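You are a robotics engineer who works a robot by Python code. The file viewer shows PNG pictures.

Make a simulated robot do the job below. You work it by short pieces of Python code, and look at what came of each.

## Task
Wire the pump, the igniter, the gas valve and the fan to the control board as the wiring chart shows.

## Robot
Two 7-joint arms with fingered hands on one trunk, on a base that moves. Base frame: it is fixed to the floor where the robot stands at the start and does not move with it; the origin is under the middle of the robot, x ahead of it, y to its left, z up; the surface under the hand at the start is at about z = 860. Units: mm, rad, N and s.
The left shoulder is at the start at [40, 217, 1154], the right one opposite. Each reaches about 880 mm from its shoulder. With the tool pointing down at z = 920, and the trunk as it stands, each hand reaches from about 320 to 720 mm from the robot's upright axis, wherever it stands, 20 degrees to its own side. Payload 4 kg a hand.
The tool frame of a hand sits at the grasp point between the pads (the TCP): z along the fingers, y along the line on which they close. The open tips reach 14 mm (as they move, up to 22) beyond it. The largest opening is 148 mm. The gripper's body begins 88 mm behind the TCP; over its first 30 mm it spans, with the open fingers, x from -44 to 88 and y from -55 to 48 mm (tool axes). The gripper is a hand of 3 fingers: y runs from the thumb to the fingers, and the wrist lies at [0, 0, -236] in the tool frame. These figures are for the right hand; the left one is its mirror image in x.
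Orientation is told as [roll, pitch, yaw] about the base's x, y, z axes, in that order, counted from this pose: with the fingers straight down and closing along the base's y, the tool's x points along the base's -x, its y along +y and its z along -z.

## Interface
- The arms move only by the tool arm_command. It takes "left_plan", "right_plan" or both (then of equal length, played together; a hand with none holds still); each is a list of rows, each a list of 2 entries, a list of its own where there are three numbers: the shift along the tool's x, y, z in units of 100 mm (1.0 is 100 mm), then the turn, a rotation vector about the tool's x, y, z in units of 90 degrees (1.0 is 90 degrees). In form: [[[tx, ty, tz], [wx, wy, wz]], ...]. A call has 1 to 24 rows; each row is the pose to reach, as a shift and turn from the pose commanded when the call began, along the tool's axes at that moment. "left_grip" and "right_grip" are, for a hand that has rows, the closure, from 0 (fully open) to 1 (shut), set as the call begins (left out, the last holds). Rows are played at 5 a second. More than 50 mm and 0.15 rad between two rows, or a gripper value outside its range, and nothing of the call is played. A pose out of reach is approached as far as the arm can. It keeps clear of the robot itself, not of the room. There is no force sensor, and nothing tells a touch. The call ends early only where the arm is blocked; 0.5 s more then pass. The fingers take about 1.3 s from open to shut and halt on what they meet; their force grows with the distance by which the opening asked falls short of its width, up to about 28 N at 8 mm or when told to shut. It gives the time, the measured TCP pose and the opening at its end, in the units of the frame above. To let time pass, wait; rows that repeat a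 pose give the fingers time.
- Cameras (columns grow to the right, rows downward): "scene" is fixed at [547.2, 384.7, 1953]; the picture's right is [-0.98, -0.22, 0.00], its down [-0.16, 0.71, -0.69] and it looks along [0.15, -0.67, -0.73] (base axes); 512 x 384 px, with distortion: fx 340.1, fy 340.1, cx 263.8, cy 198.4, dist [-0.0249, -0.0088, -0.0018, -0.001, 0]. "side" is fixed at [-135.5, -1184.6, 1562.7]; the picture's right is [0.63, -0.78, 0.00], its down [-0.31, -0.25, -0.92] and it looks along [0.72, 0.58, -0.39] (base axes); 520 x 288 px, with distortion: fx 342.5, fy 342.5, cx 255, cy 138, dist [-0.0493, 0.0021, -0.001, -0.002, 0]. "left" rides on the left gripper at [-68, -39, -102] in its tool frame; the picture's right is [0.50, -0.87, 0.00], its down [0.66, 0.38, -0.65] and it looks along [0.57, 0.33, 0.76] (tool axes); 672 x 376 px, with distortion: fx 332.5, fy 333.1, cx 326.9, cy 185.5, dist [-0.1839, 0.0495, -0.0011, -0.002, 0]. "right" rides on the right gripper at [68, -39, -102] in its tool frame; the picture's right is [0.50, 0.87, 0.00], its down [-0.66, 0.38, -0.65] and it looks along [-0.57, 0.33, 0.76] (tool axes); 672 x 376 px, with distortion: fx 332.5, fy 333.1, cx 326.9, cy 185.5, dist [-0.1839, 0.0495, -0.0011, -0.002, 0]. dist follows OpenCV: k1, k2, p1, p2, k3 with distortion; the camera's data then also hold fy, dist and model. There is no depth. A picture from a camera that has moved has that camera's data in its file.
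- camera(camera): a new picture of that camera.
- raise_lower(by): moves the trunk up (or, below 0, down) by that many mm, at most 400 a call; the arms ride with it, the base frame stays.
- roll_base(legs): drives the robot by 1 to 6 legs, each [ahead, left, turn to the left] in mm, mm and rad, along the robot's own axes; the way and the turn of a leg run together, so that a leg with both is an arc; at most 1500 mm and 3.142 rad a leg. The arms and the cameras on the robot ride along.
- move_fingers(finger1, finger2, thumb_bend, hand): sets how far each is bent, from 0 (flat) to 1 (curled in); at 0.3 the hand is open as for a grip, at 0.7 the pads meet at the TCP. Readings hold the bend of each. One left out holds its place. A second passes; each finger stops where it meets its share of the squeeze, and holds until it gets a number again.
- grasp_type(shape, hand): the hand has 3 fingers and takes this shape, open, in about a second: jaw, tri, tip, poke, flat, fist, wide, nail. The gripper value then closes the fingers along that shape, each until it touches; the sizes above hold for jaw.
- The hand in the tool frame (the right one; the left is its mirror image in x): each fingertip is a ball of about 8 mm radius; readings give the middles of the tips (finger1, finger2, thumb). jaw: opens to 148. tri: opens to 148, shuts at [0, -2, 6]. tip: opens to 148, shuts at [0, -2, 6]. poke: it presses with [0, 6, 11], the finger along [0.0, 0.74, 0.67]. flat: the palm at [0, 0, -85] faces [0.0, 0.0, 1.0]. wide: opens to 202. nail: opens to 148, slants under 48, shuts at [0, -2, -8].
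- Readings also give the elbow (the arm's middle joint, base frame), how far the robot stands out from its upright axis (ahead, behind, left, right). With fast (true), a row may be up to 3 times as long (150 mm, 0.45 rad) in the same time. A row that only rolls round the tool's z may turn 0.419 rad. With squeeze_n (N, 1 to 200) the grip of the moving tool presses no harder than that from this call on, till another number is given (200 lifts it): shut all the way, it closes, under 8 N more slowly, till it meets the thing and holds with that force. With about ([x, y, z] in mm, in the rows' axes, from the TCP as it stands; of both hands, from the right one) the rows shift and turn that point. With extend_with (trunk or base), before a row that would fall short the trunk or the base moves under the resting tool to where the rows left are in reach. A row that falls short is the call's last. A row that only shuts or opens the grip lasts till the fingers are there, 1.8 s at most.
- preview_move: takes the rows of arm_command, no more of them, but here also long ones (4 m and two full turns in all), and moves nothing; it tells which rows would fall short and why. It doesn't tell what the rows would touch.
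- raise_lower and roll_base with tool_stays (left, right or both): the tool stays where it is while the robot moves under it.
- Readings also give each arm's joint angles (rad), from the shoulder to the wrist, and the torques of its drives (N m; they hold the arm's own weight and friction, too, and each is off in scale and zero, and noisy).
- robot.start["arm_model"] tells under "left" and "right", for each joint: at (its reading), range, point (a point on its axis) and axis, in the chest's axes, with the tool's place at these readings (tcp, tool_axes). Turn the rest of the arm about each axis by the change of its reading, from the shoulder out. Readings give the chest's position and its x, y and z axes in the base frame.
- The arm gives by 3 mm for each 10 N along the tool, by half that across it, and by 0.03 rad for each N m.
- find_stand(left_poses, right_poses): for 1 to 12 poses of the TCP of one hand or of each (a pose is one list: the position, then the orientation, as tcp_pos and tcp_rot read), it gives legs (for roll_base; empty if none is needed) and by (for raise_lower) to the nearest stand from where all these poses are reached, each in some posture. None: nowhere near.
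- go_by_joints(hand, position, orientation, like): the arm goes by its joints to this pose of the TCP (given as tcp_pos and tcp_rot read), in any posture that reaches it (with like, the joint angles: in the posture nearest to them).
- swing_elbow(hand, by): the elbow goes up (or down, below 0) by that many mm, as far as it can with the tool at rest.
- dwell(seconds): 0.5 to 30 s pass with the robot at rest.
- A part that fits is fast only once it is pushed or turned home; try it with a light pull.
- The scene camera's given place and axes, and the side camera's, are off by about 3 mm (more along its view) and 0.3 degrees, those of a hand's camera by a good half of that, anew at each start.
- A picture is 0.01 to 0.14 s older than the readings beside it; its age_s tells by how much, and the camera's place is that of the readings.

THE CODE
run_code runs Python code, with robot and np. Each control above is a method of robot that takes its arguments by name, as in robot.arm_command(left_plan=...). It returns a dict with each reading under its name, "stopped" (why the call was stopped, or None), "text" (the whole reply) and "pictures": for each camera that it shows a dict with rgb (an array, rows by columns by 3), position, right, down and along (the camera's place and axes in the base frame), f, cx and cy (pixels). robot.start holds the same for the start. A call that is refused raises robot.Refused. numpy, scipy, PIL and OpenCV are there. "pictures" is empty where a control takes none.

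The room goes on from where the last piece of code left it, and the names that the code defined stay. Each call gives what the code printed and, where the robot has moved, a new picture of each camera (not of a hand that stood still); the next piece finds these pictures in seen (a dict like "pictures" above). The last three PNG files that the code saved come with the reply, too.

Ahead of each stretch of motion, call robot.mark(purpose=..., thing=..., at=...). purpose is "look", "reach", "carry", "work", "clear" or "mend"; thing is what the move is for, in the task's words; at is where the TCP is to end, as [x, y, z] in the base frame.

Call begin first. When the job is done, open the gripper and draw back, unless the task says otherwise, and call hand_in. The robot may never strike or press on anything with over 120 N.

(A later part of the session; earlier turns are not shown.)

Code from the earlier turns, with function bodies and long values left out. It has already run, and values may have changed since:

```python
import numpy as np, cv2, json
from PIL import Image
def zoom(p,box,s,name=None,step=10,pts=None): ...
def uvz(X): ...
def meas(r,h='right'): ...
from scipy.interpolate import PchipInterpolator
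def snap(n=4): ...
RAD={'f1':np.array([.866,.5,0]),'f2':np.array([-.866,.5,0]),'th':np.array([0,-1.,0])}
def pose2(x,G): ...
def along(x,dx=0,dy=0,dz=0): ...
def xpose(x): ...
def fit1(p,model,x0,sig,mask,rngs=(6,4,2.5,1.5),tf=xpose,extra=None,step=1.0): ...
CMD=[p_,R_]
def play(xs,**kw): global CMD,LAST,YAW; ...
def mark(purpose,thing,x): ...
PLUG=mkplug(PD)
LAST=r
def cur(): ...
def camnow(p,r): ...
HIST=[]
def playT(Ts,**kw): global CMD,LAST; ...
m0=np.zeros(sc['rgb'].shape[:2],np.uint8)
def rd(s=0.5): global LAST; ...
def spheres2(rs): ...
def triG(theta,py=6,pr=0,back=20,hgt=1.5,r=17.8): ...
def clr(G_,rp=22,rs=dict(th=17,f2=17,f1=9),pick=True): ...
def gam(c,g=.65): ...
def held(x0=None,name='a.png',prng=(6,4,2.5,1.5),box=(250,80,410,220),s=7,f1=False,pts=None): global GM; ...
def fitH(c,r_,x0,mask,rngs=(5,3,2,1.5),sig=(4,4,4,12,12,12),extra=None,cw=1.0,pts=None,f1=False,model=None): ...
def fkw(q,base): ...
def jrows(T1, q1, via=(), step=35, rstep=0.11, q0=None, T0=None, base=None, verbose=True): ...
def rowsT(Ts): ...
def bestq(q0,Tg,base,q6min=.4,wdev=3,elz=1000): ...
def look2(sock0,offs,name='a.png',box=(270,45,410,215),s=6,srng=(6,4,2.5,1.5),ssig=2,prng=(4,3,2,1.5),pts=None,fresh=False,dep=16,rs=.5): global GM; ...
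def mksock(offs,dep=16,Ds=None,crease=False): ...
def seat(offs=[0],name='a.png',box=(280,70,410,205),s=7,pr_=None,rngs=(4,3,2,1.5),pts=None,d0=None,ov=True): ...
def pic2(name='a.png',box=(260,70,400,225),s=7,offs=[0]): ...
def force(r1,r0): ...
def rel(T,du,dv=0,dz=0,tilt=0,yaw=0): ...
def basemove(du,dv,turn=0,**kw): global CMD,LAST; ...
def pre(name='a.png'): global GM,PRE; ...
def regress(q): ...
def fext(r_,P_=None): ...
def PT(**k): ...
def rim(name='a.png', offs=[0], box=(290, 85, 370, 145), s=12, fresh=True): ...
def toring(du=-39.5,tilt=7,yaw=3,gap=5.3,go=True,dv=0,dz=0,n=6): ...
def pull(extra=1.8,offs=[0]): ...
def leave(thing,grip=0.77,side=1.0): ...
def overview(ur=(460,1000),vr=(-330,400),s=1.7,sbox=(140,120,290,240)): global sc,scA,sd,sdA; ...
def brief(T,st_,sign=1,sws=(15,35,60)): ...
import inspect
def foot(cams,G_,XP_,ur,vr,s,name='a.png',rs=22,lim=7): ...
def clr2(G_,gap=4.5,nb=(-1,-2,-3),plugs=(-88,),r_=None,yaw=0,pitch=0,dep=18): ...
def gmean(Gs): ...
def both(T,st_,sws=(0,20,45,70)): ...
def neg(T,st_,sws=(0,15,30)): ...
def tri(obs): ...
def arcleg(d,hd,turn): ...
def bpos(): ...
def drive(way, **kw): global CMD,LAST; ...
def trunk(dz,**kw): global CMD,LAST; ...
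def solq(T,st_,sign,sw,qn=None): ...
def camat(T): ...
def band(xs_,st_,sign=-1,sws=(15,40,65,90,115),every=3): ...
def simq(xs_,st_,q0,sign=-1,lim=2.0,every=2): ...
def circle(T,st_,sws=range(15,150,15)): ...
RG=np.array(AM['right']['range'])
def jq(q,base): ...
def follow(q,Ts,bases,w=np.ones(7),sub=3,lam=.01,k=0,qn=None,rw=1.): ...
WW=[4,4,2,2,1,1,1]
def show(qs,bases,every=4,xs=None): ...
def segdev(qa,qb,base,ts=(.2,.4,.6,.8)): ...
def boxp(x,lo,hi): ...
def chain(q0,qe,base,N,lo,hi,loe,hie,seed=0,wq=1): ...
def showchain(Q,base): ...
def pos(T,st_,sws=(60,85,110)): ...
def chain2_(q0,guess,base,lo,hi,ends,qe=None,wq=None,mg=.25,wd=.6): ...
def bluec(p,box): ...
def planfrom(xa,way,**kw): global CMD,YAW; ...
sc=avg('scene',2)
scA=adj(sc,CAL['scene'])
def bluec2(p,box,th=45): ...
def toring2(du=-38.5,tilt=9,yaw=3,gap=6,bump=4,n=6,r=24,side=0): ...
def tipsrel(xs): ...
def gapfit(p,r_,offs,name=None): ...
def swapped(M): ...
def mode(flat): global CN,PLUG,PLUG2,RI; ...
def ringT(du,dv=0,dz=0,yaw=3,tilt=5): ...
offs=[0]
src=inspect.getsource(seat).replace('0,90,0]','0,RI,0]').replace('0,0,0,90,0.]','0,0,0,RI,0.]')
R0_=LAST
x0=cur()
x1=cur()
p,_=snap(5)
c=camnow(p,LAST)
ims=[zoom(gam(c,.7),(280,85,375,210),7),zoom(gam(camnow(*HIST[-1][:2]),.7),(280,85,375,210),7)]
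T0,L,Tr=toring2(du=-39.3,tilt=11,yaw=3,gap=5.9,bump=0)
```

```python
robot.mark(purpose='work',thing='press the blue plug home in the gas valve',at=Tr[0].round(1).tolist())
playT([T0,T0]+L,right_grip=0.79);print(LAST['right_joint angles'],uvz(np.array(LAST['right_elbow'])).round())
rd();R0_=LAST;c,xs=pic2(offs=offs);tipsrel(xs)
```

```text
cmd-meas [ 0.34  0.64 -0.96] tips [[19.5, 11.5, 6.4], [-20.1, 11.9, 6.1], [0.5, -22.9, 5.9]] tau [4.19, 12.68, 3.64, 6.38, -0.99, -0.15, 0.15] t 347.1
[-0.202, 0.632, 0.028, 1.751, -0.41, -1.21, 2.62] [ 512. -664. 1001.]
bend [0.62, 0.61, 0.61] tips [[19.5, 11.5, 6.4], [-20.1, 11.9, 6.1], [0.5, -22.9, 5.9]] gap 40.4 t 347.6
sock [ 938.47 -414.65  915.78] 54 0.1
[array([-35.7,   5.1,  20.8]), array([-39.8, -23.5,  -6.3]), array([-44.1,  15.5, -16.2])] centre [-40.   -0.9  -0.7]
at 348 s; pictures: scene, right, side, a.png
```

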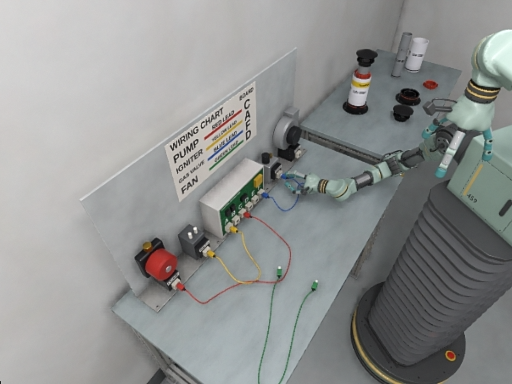

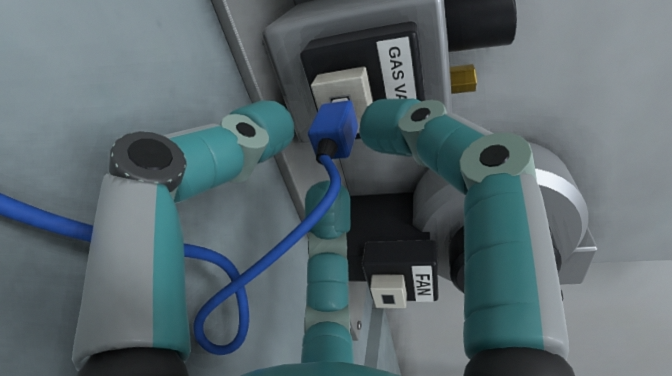

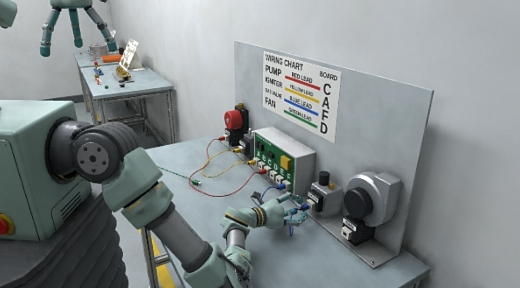

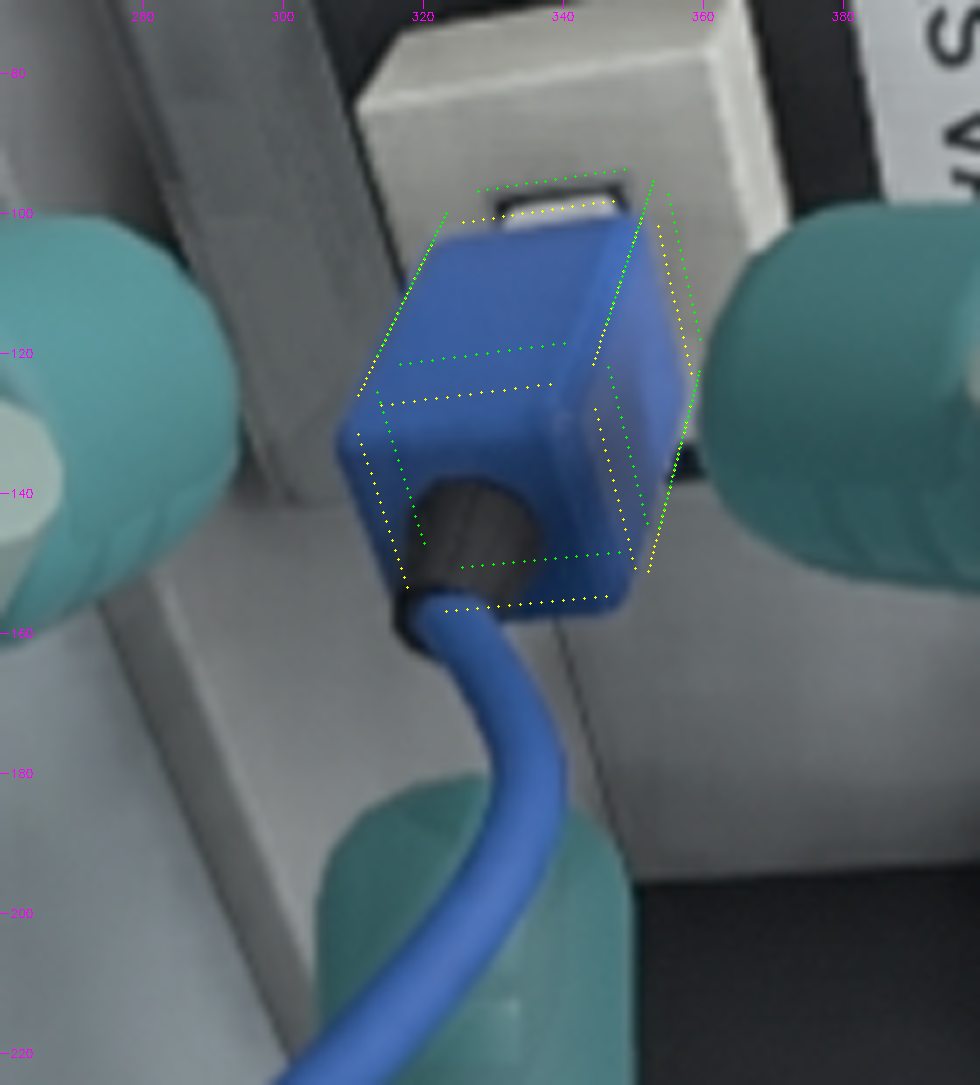

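```python
T0=rel((CMD[0].copy(),CMD[1].copy()),0,.4,0)
playT([T0,T0],right_grip=0.953,squeeze_n=28)
rd();R0_=LAST;c,xs=pic2(offs=offs);tipsrel(xs)
```

```text
cmd-meas [ 0.8  -1.25 -0.16] tips [[7.4, 4.9, 4.6], [-6.7, 5.3, 4.3], [0.1, -10.8, 4.8]] tau [4.61, 12.54, 4.12, 6.85, -0.89, -0.29, 0.03] t 349.3
bend [0.7, 0.7, 0.68] tips [[8.0, 5.3, 3.1], [-6.7, 5.3, 4.3], [0.1, -10.8, 4.8]] gap 17.5 t 349.8
sock [ 938.66 -413.01  915.42] 65 0.12
[array([-42.1,   1.5,   9.2]), array([-42.3,  -8.9,  -1.2]), array([-44. ,   7.2,  -7.8])] centre [-40.9  -0.3  -0.6]
at 350 s; pictures: scene, right, side, a.png
```

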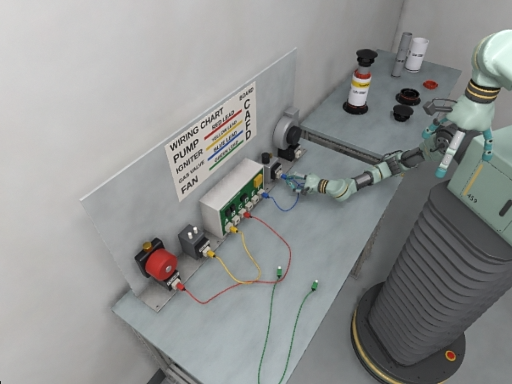

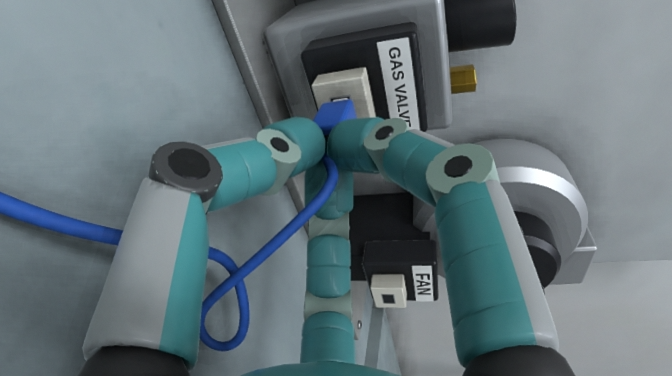

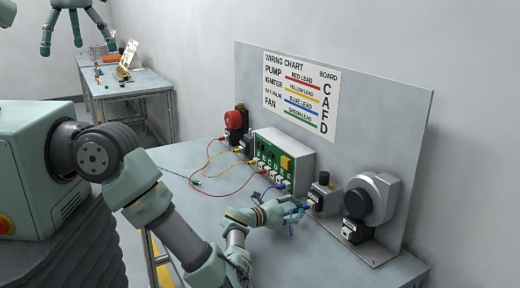

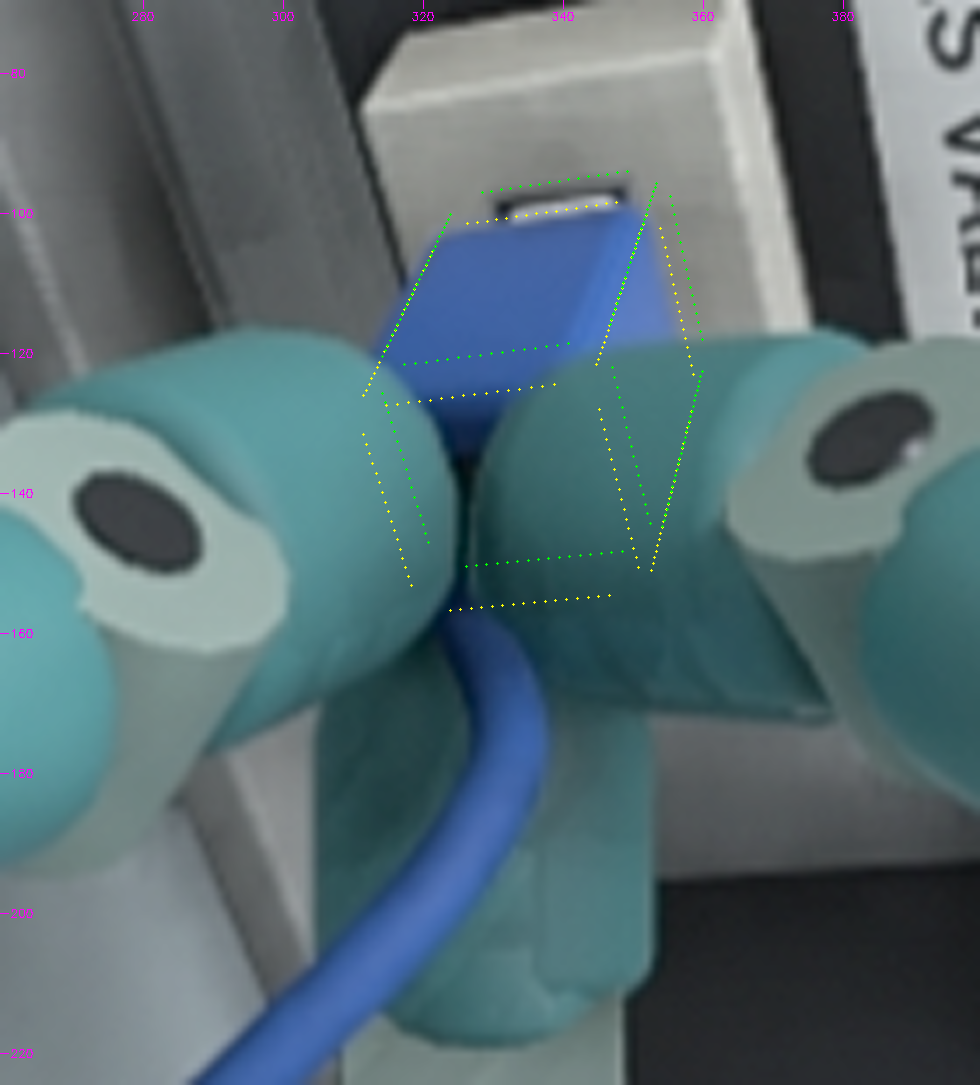

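```python
T0=(CMD[0].copy(),CMD[1].copy())
playT([rel(T0,2.7,-.3,0),rel(T0,5.4,-.9,.1),rel(T0,8,-1.5,.2)])
rd();print('F',force(LAST,R0_));c,xs=pic2(offs=offs);tipsrel(xs)
```

```text
cmd-meas [7.62 0.01 0.04] tips [[6.0, 4.3, 3.2], [-8.3, 5.4, 5.3], [0.0, -11.1, 5.9]] tau [8.51, 15.44, 5.57, 4.53, -1.19, -0.02, 0.06] t 351.1
bend [0.71, 0.7, 0.68] tips [[6.0, 4.3, 3.2], [-8.3, 5.4, 5.3], [0.0, -11.1, 5.9]] gap 18.5 t 351.6
F [13.4   1.81 -2.4 ]
sock [ 937.61 -413.65  915.42] 67 0.13
[array([-39.6,  -1. ,   6.9]), array([-38.8, -11.9,  -2.7]), array([-40.3,   5.6,  -8.5])] centre [-38.2  -2.2  -0.8]
at 352 s; pictures: scene, right, side, a.png
```

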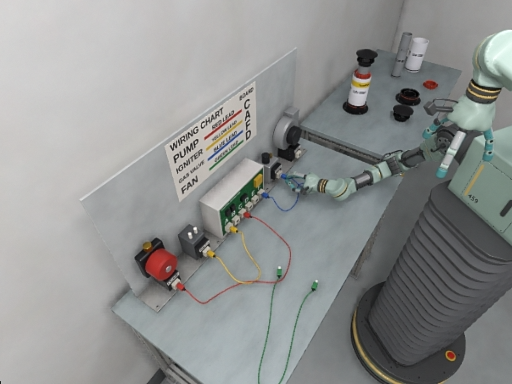

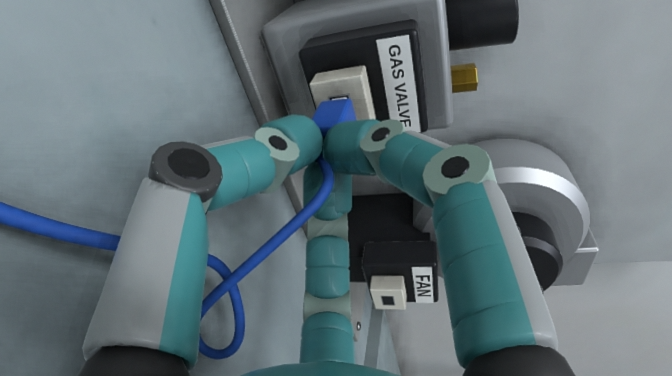

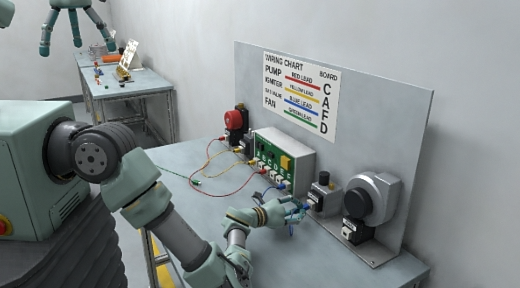

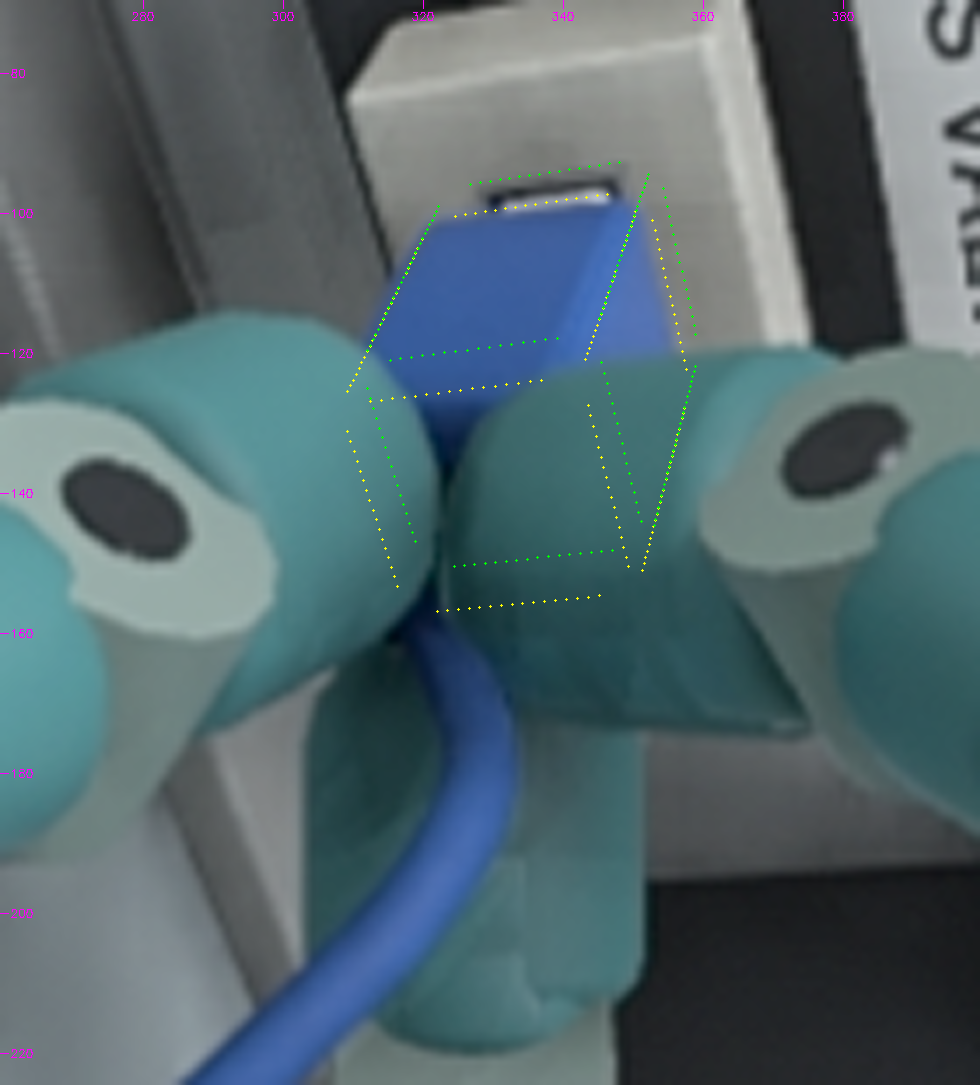

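```python
T0=(CMD[0].copy(),CMD[1].copy())
playT([rel(T0,.2,1.1,.9),rel(T0,1.5,2.0,1.6)])
rd();print('F',force(LAST,R0_));c,xs=pic2(offs=offs);tipsrel(xs)
```

```text
cmd-meas [5.5  2.2  0.84] tips [[6.0, 4.3, 3.2], [-8.9, 4.5, 4.9], [0.0, -11.1, 5.9]] tau [9.31, 16.71, 5.43, 5.5, -1.29, 0.07, 0.02] t 352.6
bend [0.71, 0.69, 0.68] tips [[6.0, 4.3, 3.2], [-8.9, 4.5, 4.9], [0.0, -11.1, 5.9]] gap 18.0 t 353.1
F [10.63  2.4  -0.44]
sock [ 938.51 -414.66  915.72] 67 0.17
[array([-37.1,  -0.3,   7.6]), array([-36.9, -11. ,  -2.9]), array([-37.8,   6.3,  -7.8])] centre [-35.8  -1.4  -0.1]
at 353 s; pictures: scene, side, a.png
```

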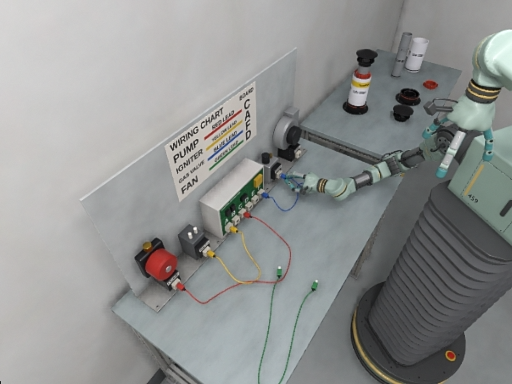

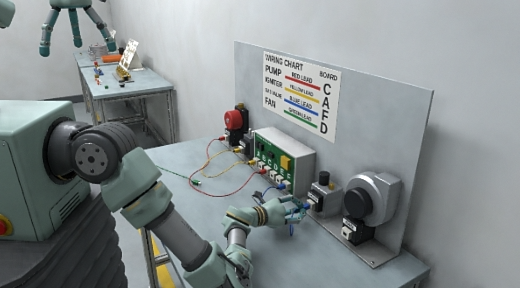

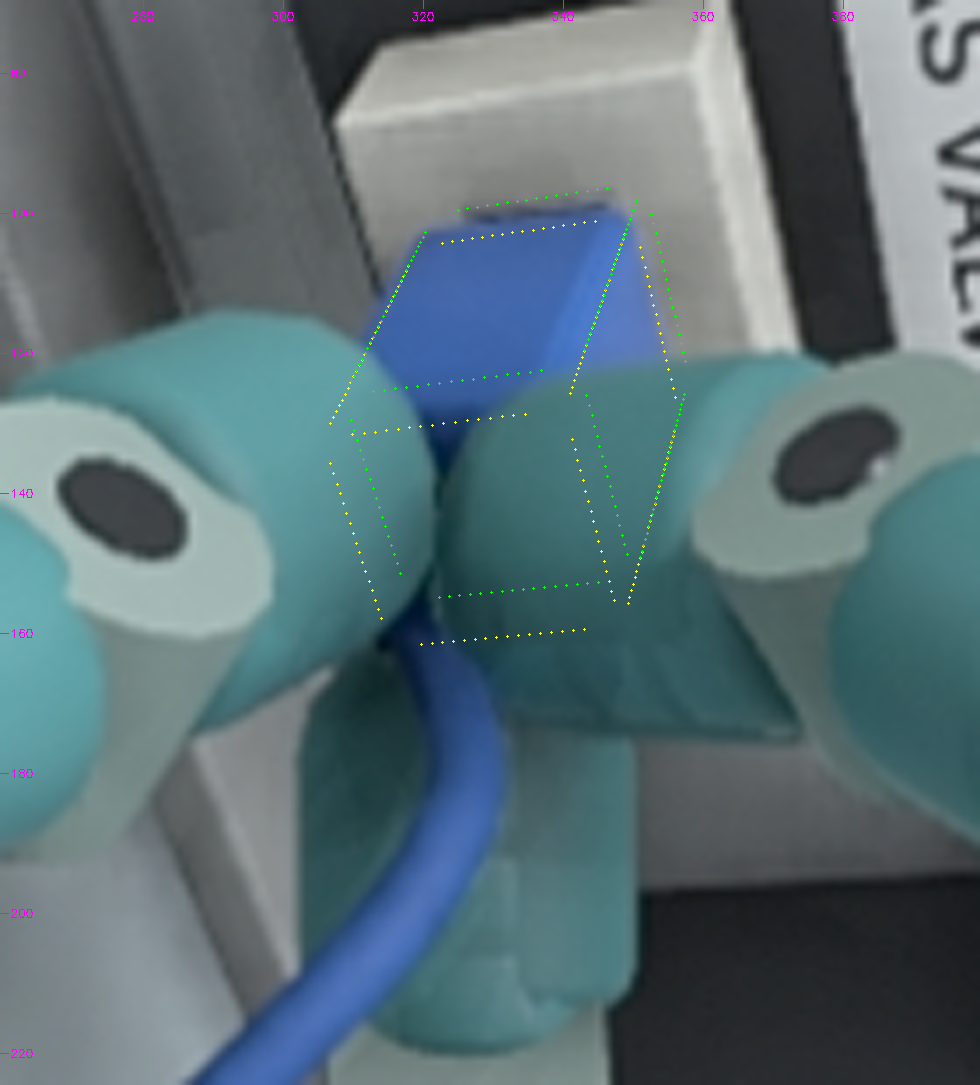

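```python
T0=(CMD[0].copy(),CMD[1].copy())
playT([rel(T0,2.3,.5,.4),rel(T0,4.6,.6,.6),rel(T0,7,.5,.6)])
rd();print('F',force(LAST,R0_));c,xs=pic2(offs=offs);tipsrel(xs)
```

```text
cmd-meas [ 9.71  0.22 -1.86] tips [[4.9, 3.5, 2.1], [-10.7, 5.1, 7.0], [0.0, -11.1, 5.9]] tau [10.8, 18.0, 5.7, 4.24, -1.2, 0.31, 0.06] t 354.4
bend [0.72, 0.68, 0.68] tips [[4.9, 3.5, 2.1], [-10.7, 5.1, 7.0], [0.0, -11.1, 5.9]] gap 19.4 t 354.9
F [18.09  3.74 -2.81]
sock [ 938.37 -413.92  916.44] 61 0.17
[array([-35.3,   1.4,   9. ]), array([-31.8, -10.7,  -1.7]), array([-34.6,   8.2,  -5.3])] centre [-32.6   0.5   2.4]
at 355 s; pictures: scene, right, side, a.png
```

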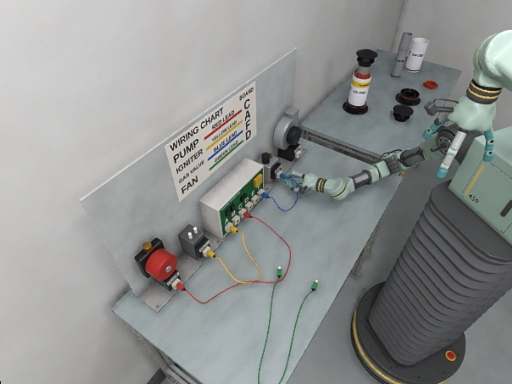

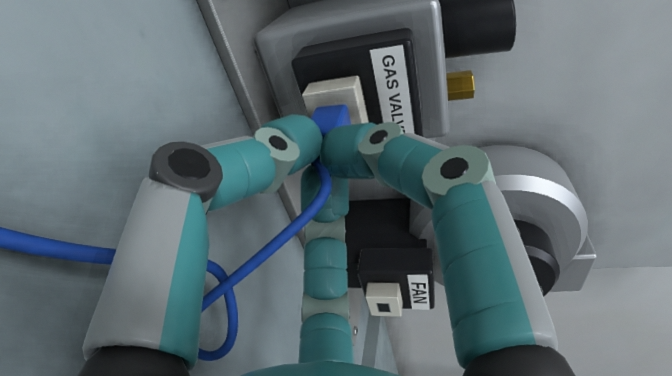

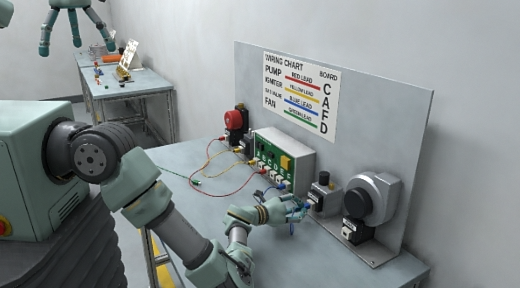

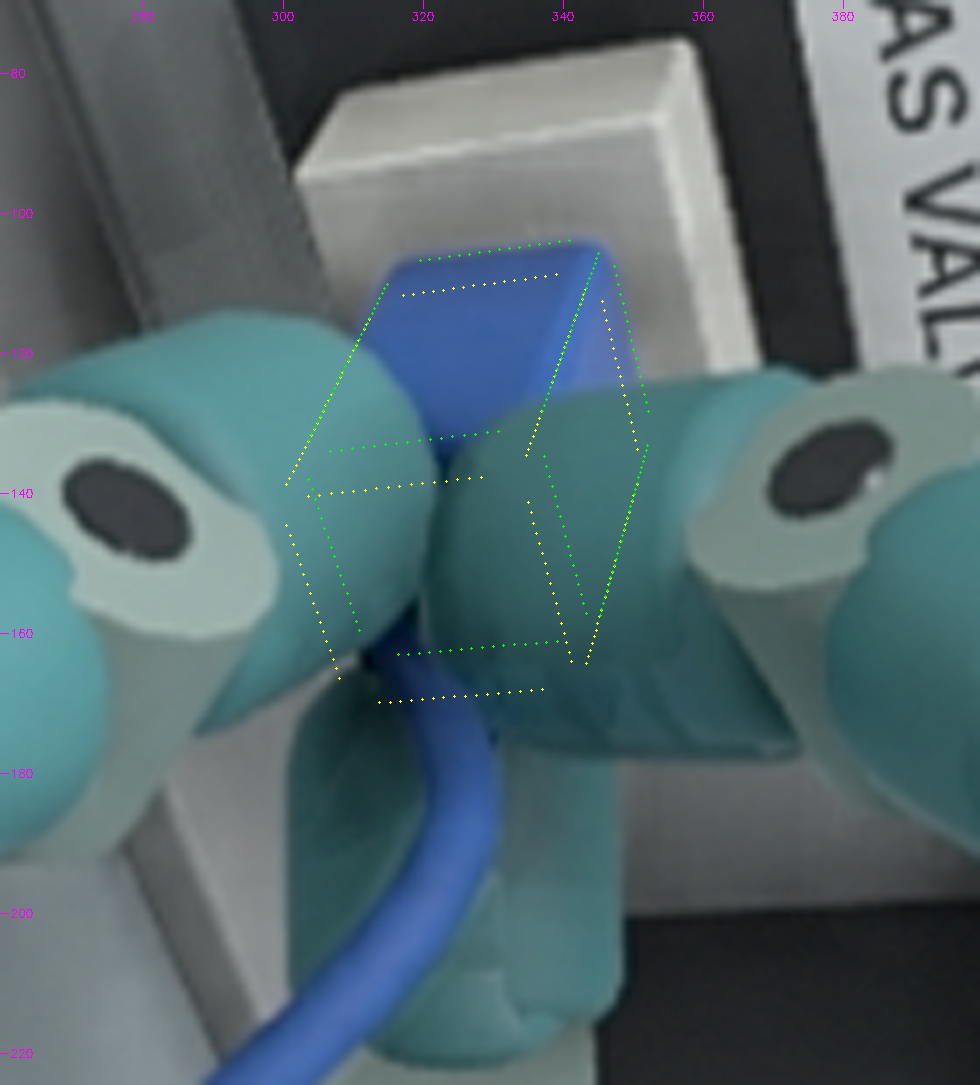

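```python
import inspect
mark('work','blue gas valve plug: light pull check',meas(LAST)[0])
c,xs=pull(extra=2.0,offs=offs)
print(xs)
```

```text
cmd-meas [-1.45  0.08 -0.8 ] tips [[6.8, 4.2, 3.4], [-11.1, 5.3, 6.2], [0.0, -11.1, 5.9]] tau [5.7, 12.31, 3.55, 8.33, -1.27, 0.04, 0.14] t 356.0
F [-4.4   1.28  2.33] [[6.8, 4.2, 3.4], [-11.1, 5.3, 6.2], [0.0, -11.1, 5.9]]
sock [ 938.85 -413.58  915.91] 61 0.16
[ 938.85 -413.58  915.91   -0.03    0.02    0.02]
at 356 s; pictures: scene, side, a.png
```

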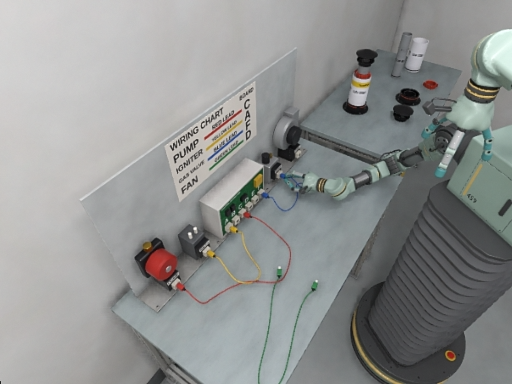

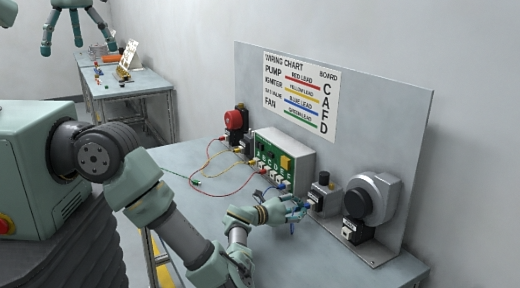

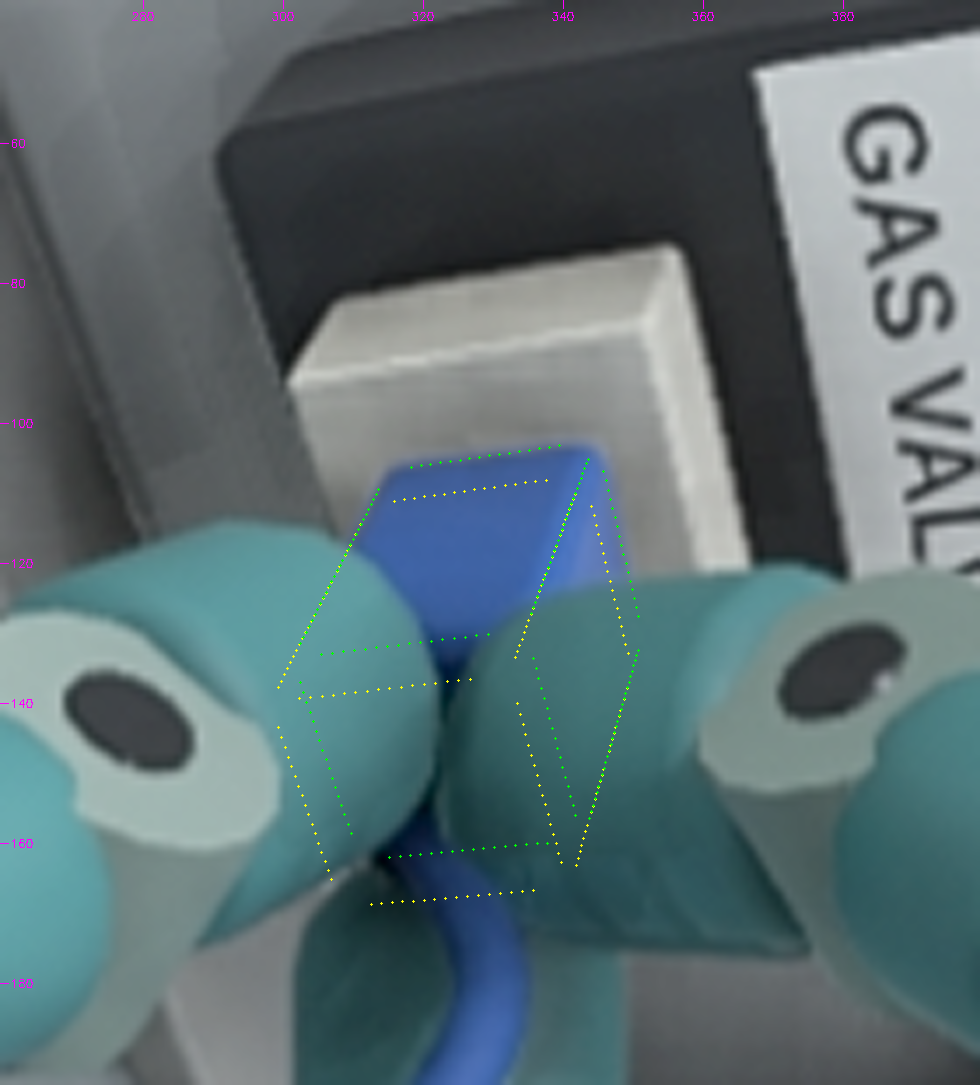

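```python
leave('blue gas valve plug',side=0.0)
overview()
p,_=snap(2);Image.fromarray(p['rgb']).resize((1344,752)).save('c.png')
```

```text
cmd-meas [ 1.32 -0.08 -0.39] tips [[21.6, 12.1, 6.0], [-20.8, 12.1, 6.0], [-0.2, -25.2, 6.0]] tau [4.72, 11.14, 4.04, 6.99, -0.84, -0.15, -0.01] t 357.8
[-0.243, 0.641, 0.14, 2.084, -0.07, -1.482, 2.414] [ 509.57 -674.81 1004.3 ]
at 358 s; pictures: scene, right, side, a.png, b.png, c.png
```

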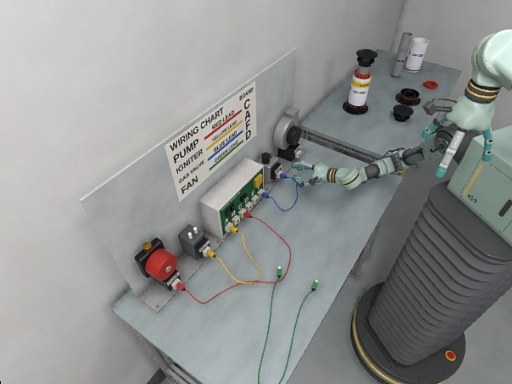

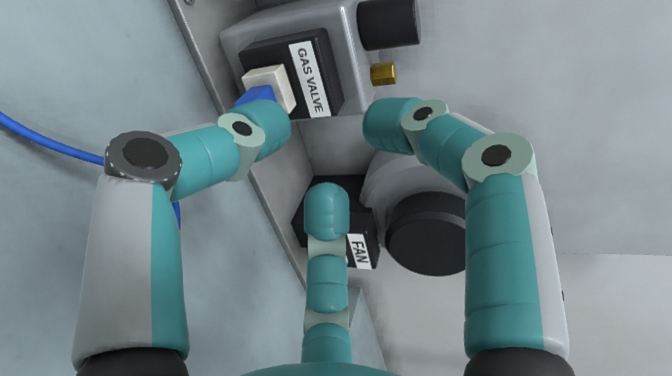

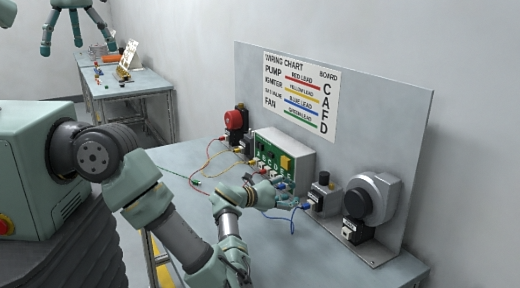

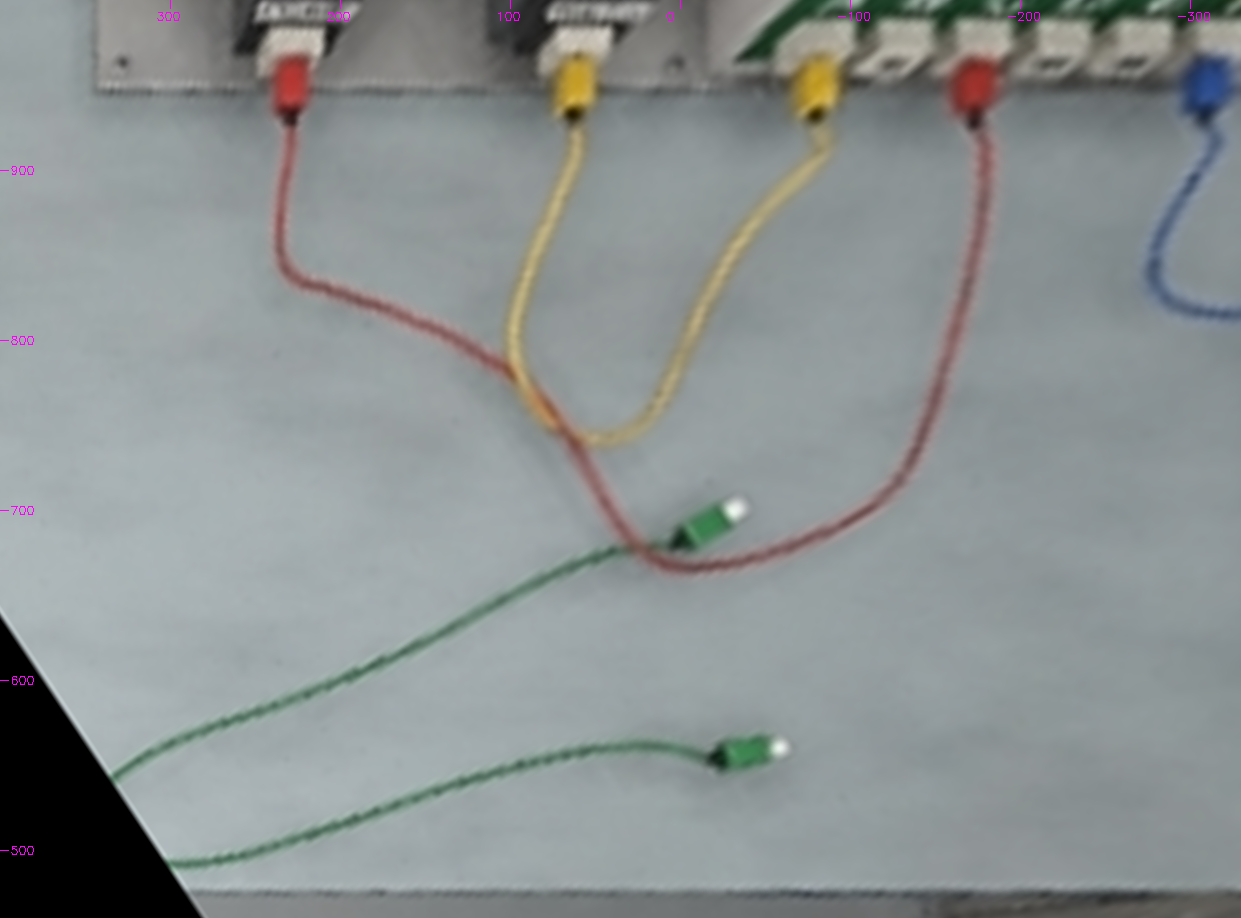

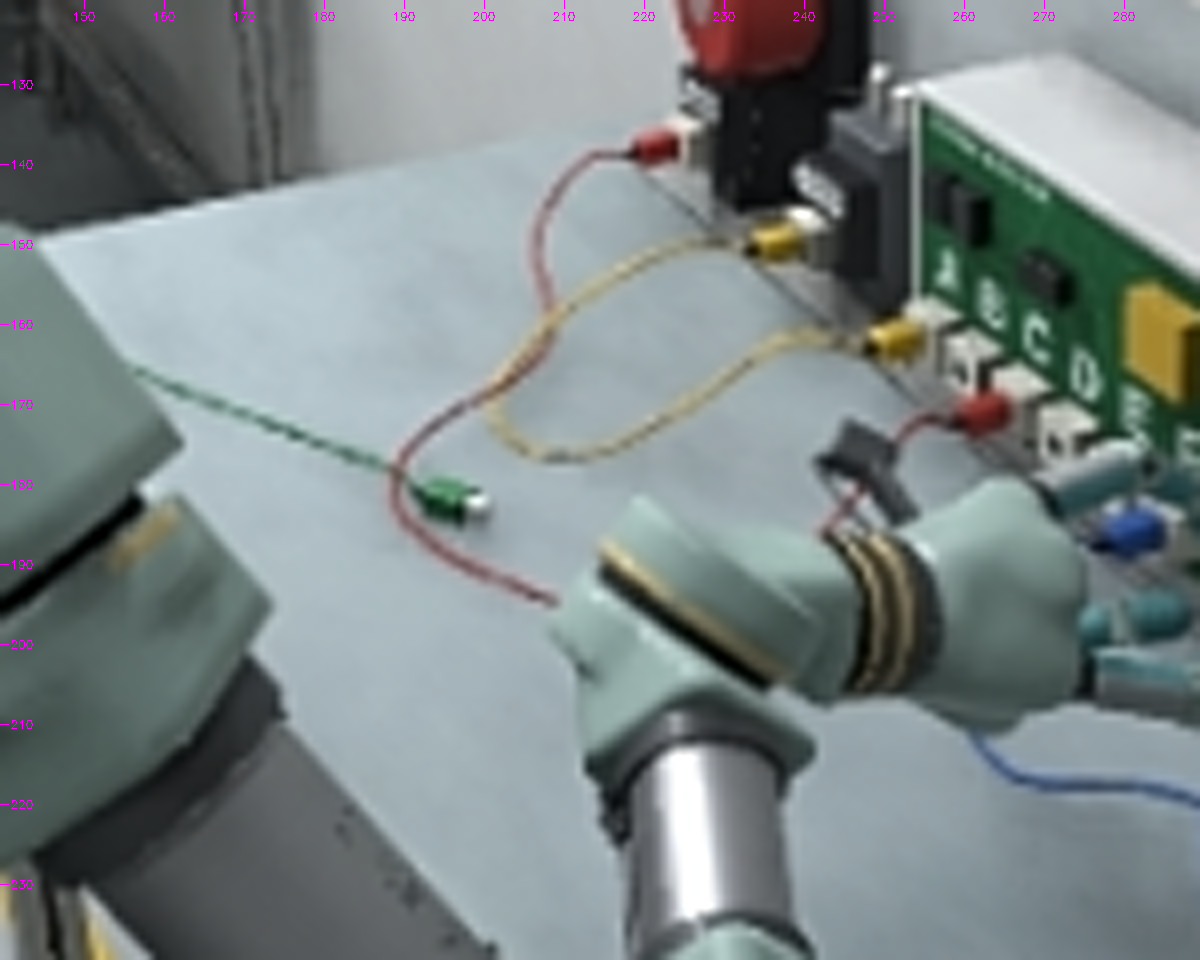

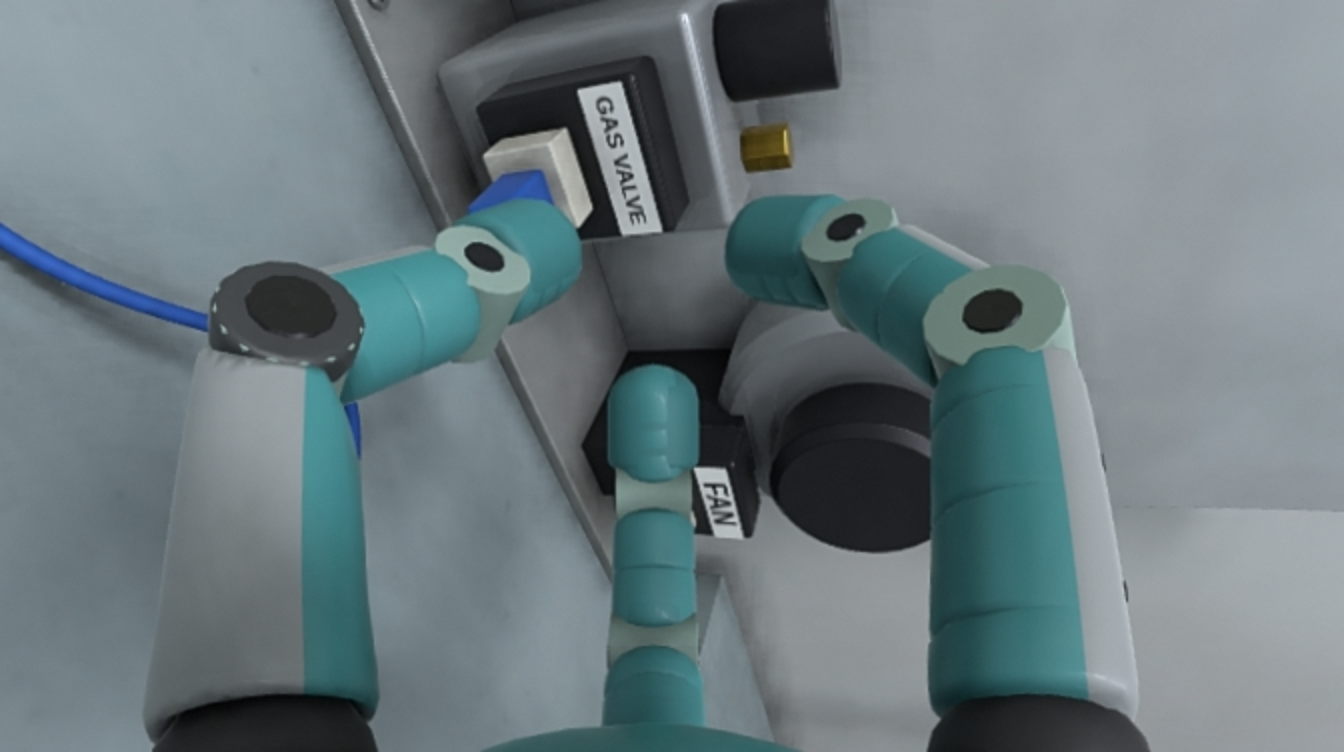

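```python
mode(False)
for g in [(700,-25,867.9,-60,0,0),(559,-49,867.9,-79,0,0)]:
    x,i=fit1(scA,PLUG,np.array(g,float),[4,4,.1,8,.1,.1],m0,(3,2,1.5,1),step=1.5);print(x.round(1),i['rms'])
    if g[0]>600: g1=x
    else: g2=x
G1=triG(54,py=9,pr=2,back=18,hgt=2.3)
foot([scA],G1,g1,(620,760),(-110,70),6)
print();clr(G1)
print(bpos())
print(RAD); print(WW,RG)
```

```text
[695.7 -22.8 867.9 -58.5   0.    0. ] 0.23
[558.4 -48.3 867.9 -82.5  -0.    0. ] 0.21
f21 [641.7   2.6 874.9] 6.1 | f21 [645.1  -1.2 872.6] 3.9 | f21 [648.5  -5.  870.3] 1.8 | f22 [648.5  -5.  870.3] 1.8 | f22 [651.7  -6.4 870.1] 1.7 | f22 [655.   -7.9 869.9] 1.6 | f22 [658.3  -9.3 869.7] 1.5 | f22 [661.6 -10.7 869.5] 1.4 | f22 [664.9 -12.2 869.4] 1.3 | f22 [668.1 -13.6 869.2] 1.2 | th1 [710.7  36.4 874.5] 5.5 | th1 [710.9  31.2 872.3] 3.5 | th1 [711.   26.1 870.1] 1.4 | th1 [711.2  21.  867.9] -0.6 | th2 [711.2  21.  867.9] -0.6 | th2 [709.9  17.6 867.9] -0.5 | th2 [708.6  14.3 867.9] -0.4 | th2 [707.3  11.  867.9] -0.4 | th2 [705.9   7.6 867.9] -0.3 | th2 [704.6   4.3 867.9] -0.2 | th2 [703.3   0.9 867.8] -0.2 | 
{'tab': '-0.6 th1', 'twL': '-8.7 th1', 'twR': '-0.1 f21', 'own': '3.0 f22', 'TAB': '11.5 f20', 'WR': 31, 'OWNH': '-0.3 f12', 'HOUS': '-3.8 f11', 'BRD': '14.2 f11', 'P88': '-2.2 f10'}
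[ 142.9  -438.17   57.21 1293.  ]
{'f1': array([0.87, 0.5 , 0.  ]), 'f2': array([-0.87,  0.5 ,  0.  ]), 'th': array([ 0., -1.,  0.])}
[4, 4, 2, 2, 1, 1, 1] [[-1.15  2.97]
 [-0.4   2.57]
 [-2.57  2.57]
 [ 0.03  2.51]
 [-2.86  2.86]
 [-2.86  2.86]
 [-3.    3.  ]]
at 358 s; pictures: a.png
```

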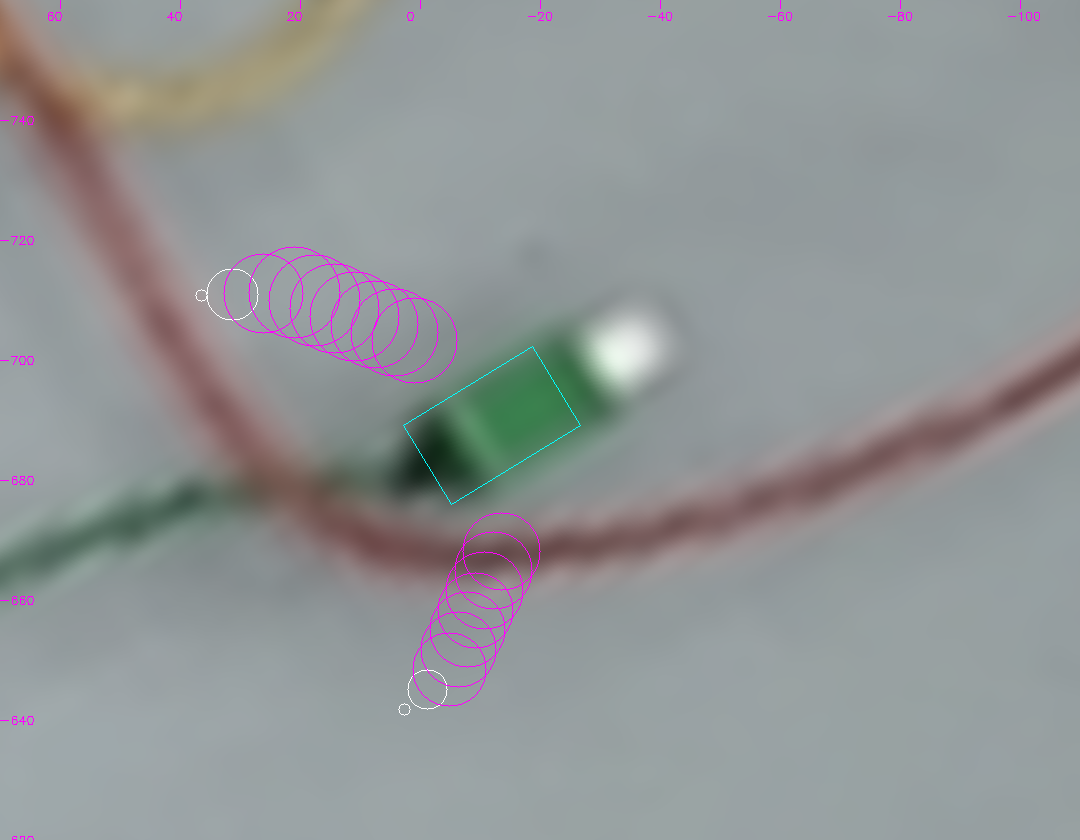

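```python
red=np.array([(745,62),(720,50),(700,39),(688,31),(679,22),(672,12),(668,0),(667.5,-15),(670,-35),(674,-52),(680,-70),(688,-90),(700,-110),(720,-130),(760,-142)],float)
rs_=np.r_[0,np.cumsum(np.linalg.norm(np.diff(red,axis=0),axis=1))];redD=PchipInterpolator(rs_,red,axis=0)(np.linspace(0,rs_[-1],200))
redz=862.3+4.6*np.exp(-(np.linalg.norm(redD-[679,22],axis=1)/55)**2);RED=np.c_[redD,redz]
def cl(x,G_,r=22,xp=None):
    T=pose2(x,G_);nm,X,ra=spheres2(dict(th=r,f2=r,f1=r));Y=np.array([uvz(y) for y in T[0]+X@T[1].T])
    d=np.linalg.norm(Y[:,None]-RED[None],axis=2).min(1)-ra-2.3
    t,R=xpose(g1 if xp is None else xp);Yp=(T[0]+X@T[1].T-t)@R;dp=np.minimum(np.linalg.norm(np.maximum(abs(Yp-[-12.6,0,0])-[12.6,7.7,7.8],0),axis=1),np.linalg.norm(np.maximum(abs(Yp-[5,0,0])-[6,5,6],0),axis=1))-ra
    return d.min(),nm[d.argmin()],dp.min(),nm[dp.argmin()]
for th in (54,48):
  Gt=triG(th,py=9,pr=1,back=18,hgt=2.3)
  for dx in (30,40,50,60,70):
    print(th,dx,' | '.join('%d: %.1f %s, %.1f %s'%(dy,*cl(along(g1,dx,dy),Gt)) for dy in (0,6,12,18,24)))
zoom(sc,(280,20,480,200),6,'a.png')
```

```text
54 30 0: -5.0 f22, 5.4 f22 | 6: -5.3 f21, -0.3 f22 | 12: -3.0 f21, -6.3 f22 | 18: -0.7 f21, -8.2 f22 | 24: 1.5 f21, -8.5 f21
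54 40 0: -4.6 f21, 7.2 f22 | 6: -3.5 f21, 2.2 f22 | 12: -0.4 f21, -2.7 f22 | 18: 2.2 f21, -7.2 f22 | 24: 4.5 f21, -8.5 f21
54 50 0: -4.1 f21, 12.7 f22 | 6: -1.1 f21, 7.7 f22 | 12: 2.1 f21, 2.7 f22 | 18: 5.0 f21, -2.2 f22 | 24: 7.1 f20, -7.7 f21
54 60 0: -2.7 f21, 17.5 f21 | 6: 1.0 f21, 11.7 f21 | 12: 4.5 f21, 6.0 f21 | 18: 7.6 f21, 0.3 f21 | 24: 9.9 f20, -5.0 f21
54 70 0: -1.2 f21, 18.9 f20 | 6: 3.0 f21, 13.8 f21 | 12: 6.6 f21, 8.2 f21 | 18: 9.7 f20, 2.8 f21 | 24: 12.6 f20, -2.2 f21
48 30 0: -3.8 f22, 5.3 f22 | 6: -3.6 f21, -0.4 f22 | 12: -1.5 f21, -6.4 f22 | 18: 1.7 f21, -8.2 f22 | 24: 4.5 f21, -8.5 f21
48 40 0: -3.0 f22, 7.1 f22 | 6: -2.0 f21, 2.1 f22 | 12: 1.4 f21, -2.9 f22 | 18: 4.9 f21, -7.4 f22 | 24: 7.9 f21, -8.5 f21
48 50 0: -2.4 f21, 12.6 f22 | 6: 0.3 f21, 7.6 f22 | 12: 4.2 f21, 2.7 f22 | 18: 7.8 f21, -2.2 f22 | 24: 11.2 f21, -7.0 f21
48 60 0: -1.1 f21, 18.1 f21 | 6: 2.5 f21, 12.3 f21 | 12: 6.7 f21, 6.8 f21 | 18: 10.6 f21, 1.2 f21 | 24: 14.2 f21, -3.9 f21
48 70 0: 0.2 f21, 20.8 f21 | 6: 4.4 f21, 15.0 f21 | 12: 8.9 f21, 9.5 f21 | 18: 13.1 f21, 4.2 f21 | 24: 16.7 f20, 0.0 f21
at 358 s; pictures: a.png
```

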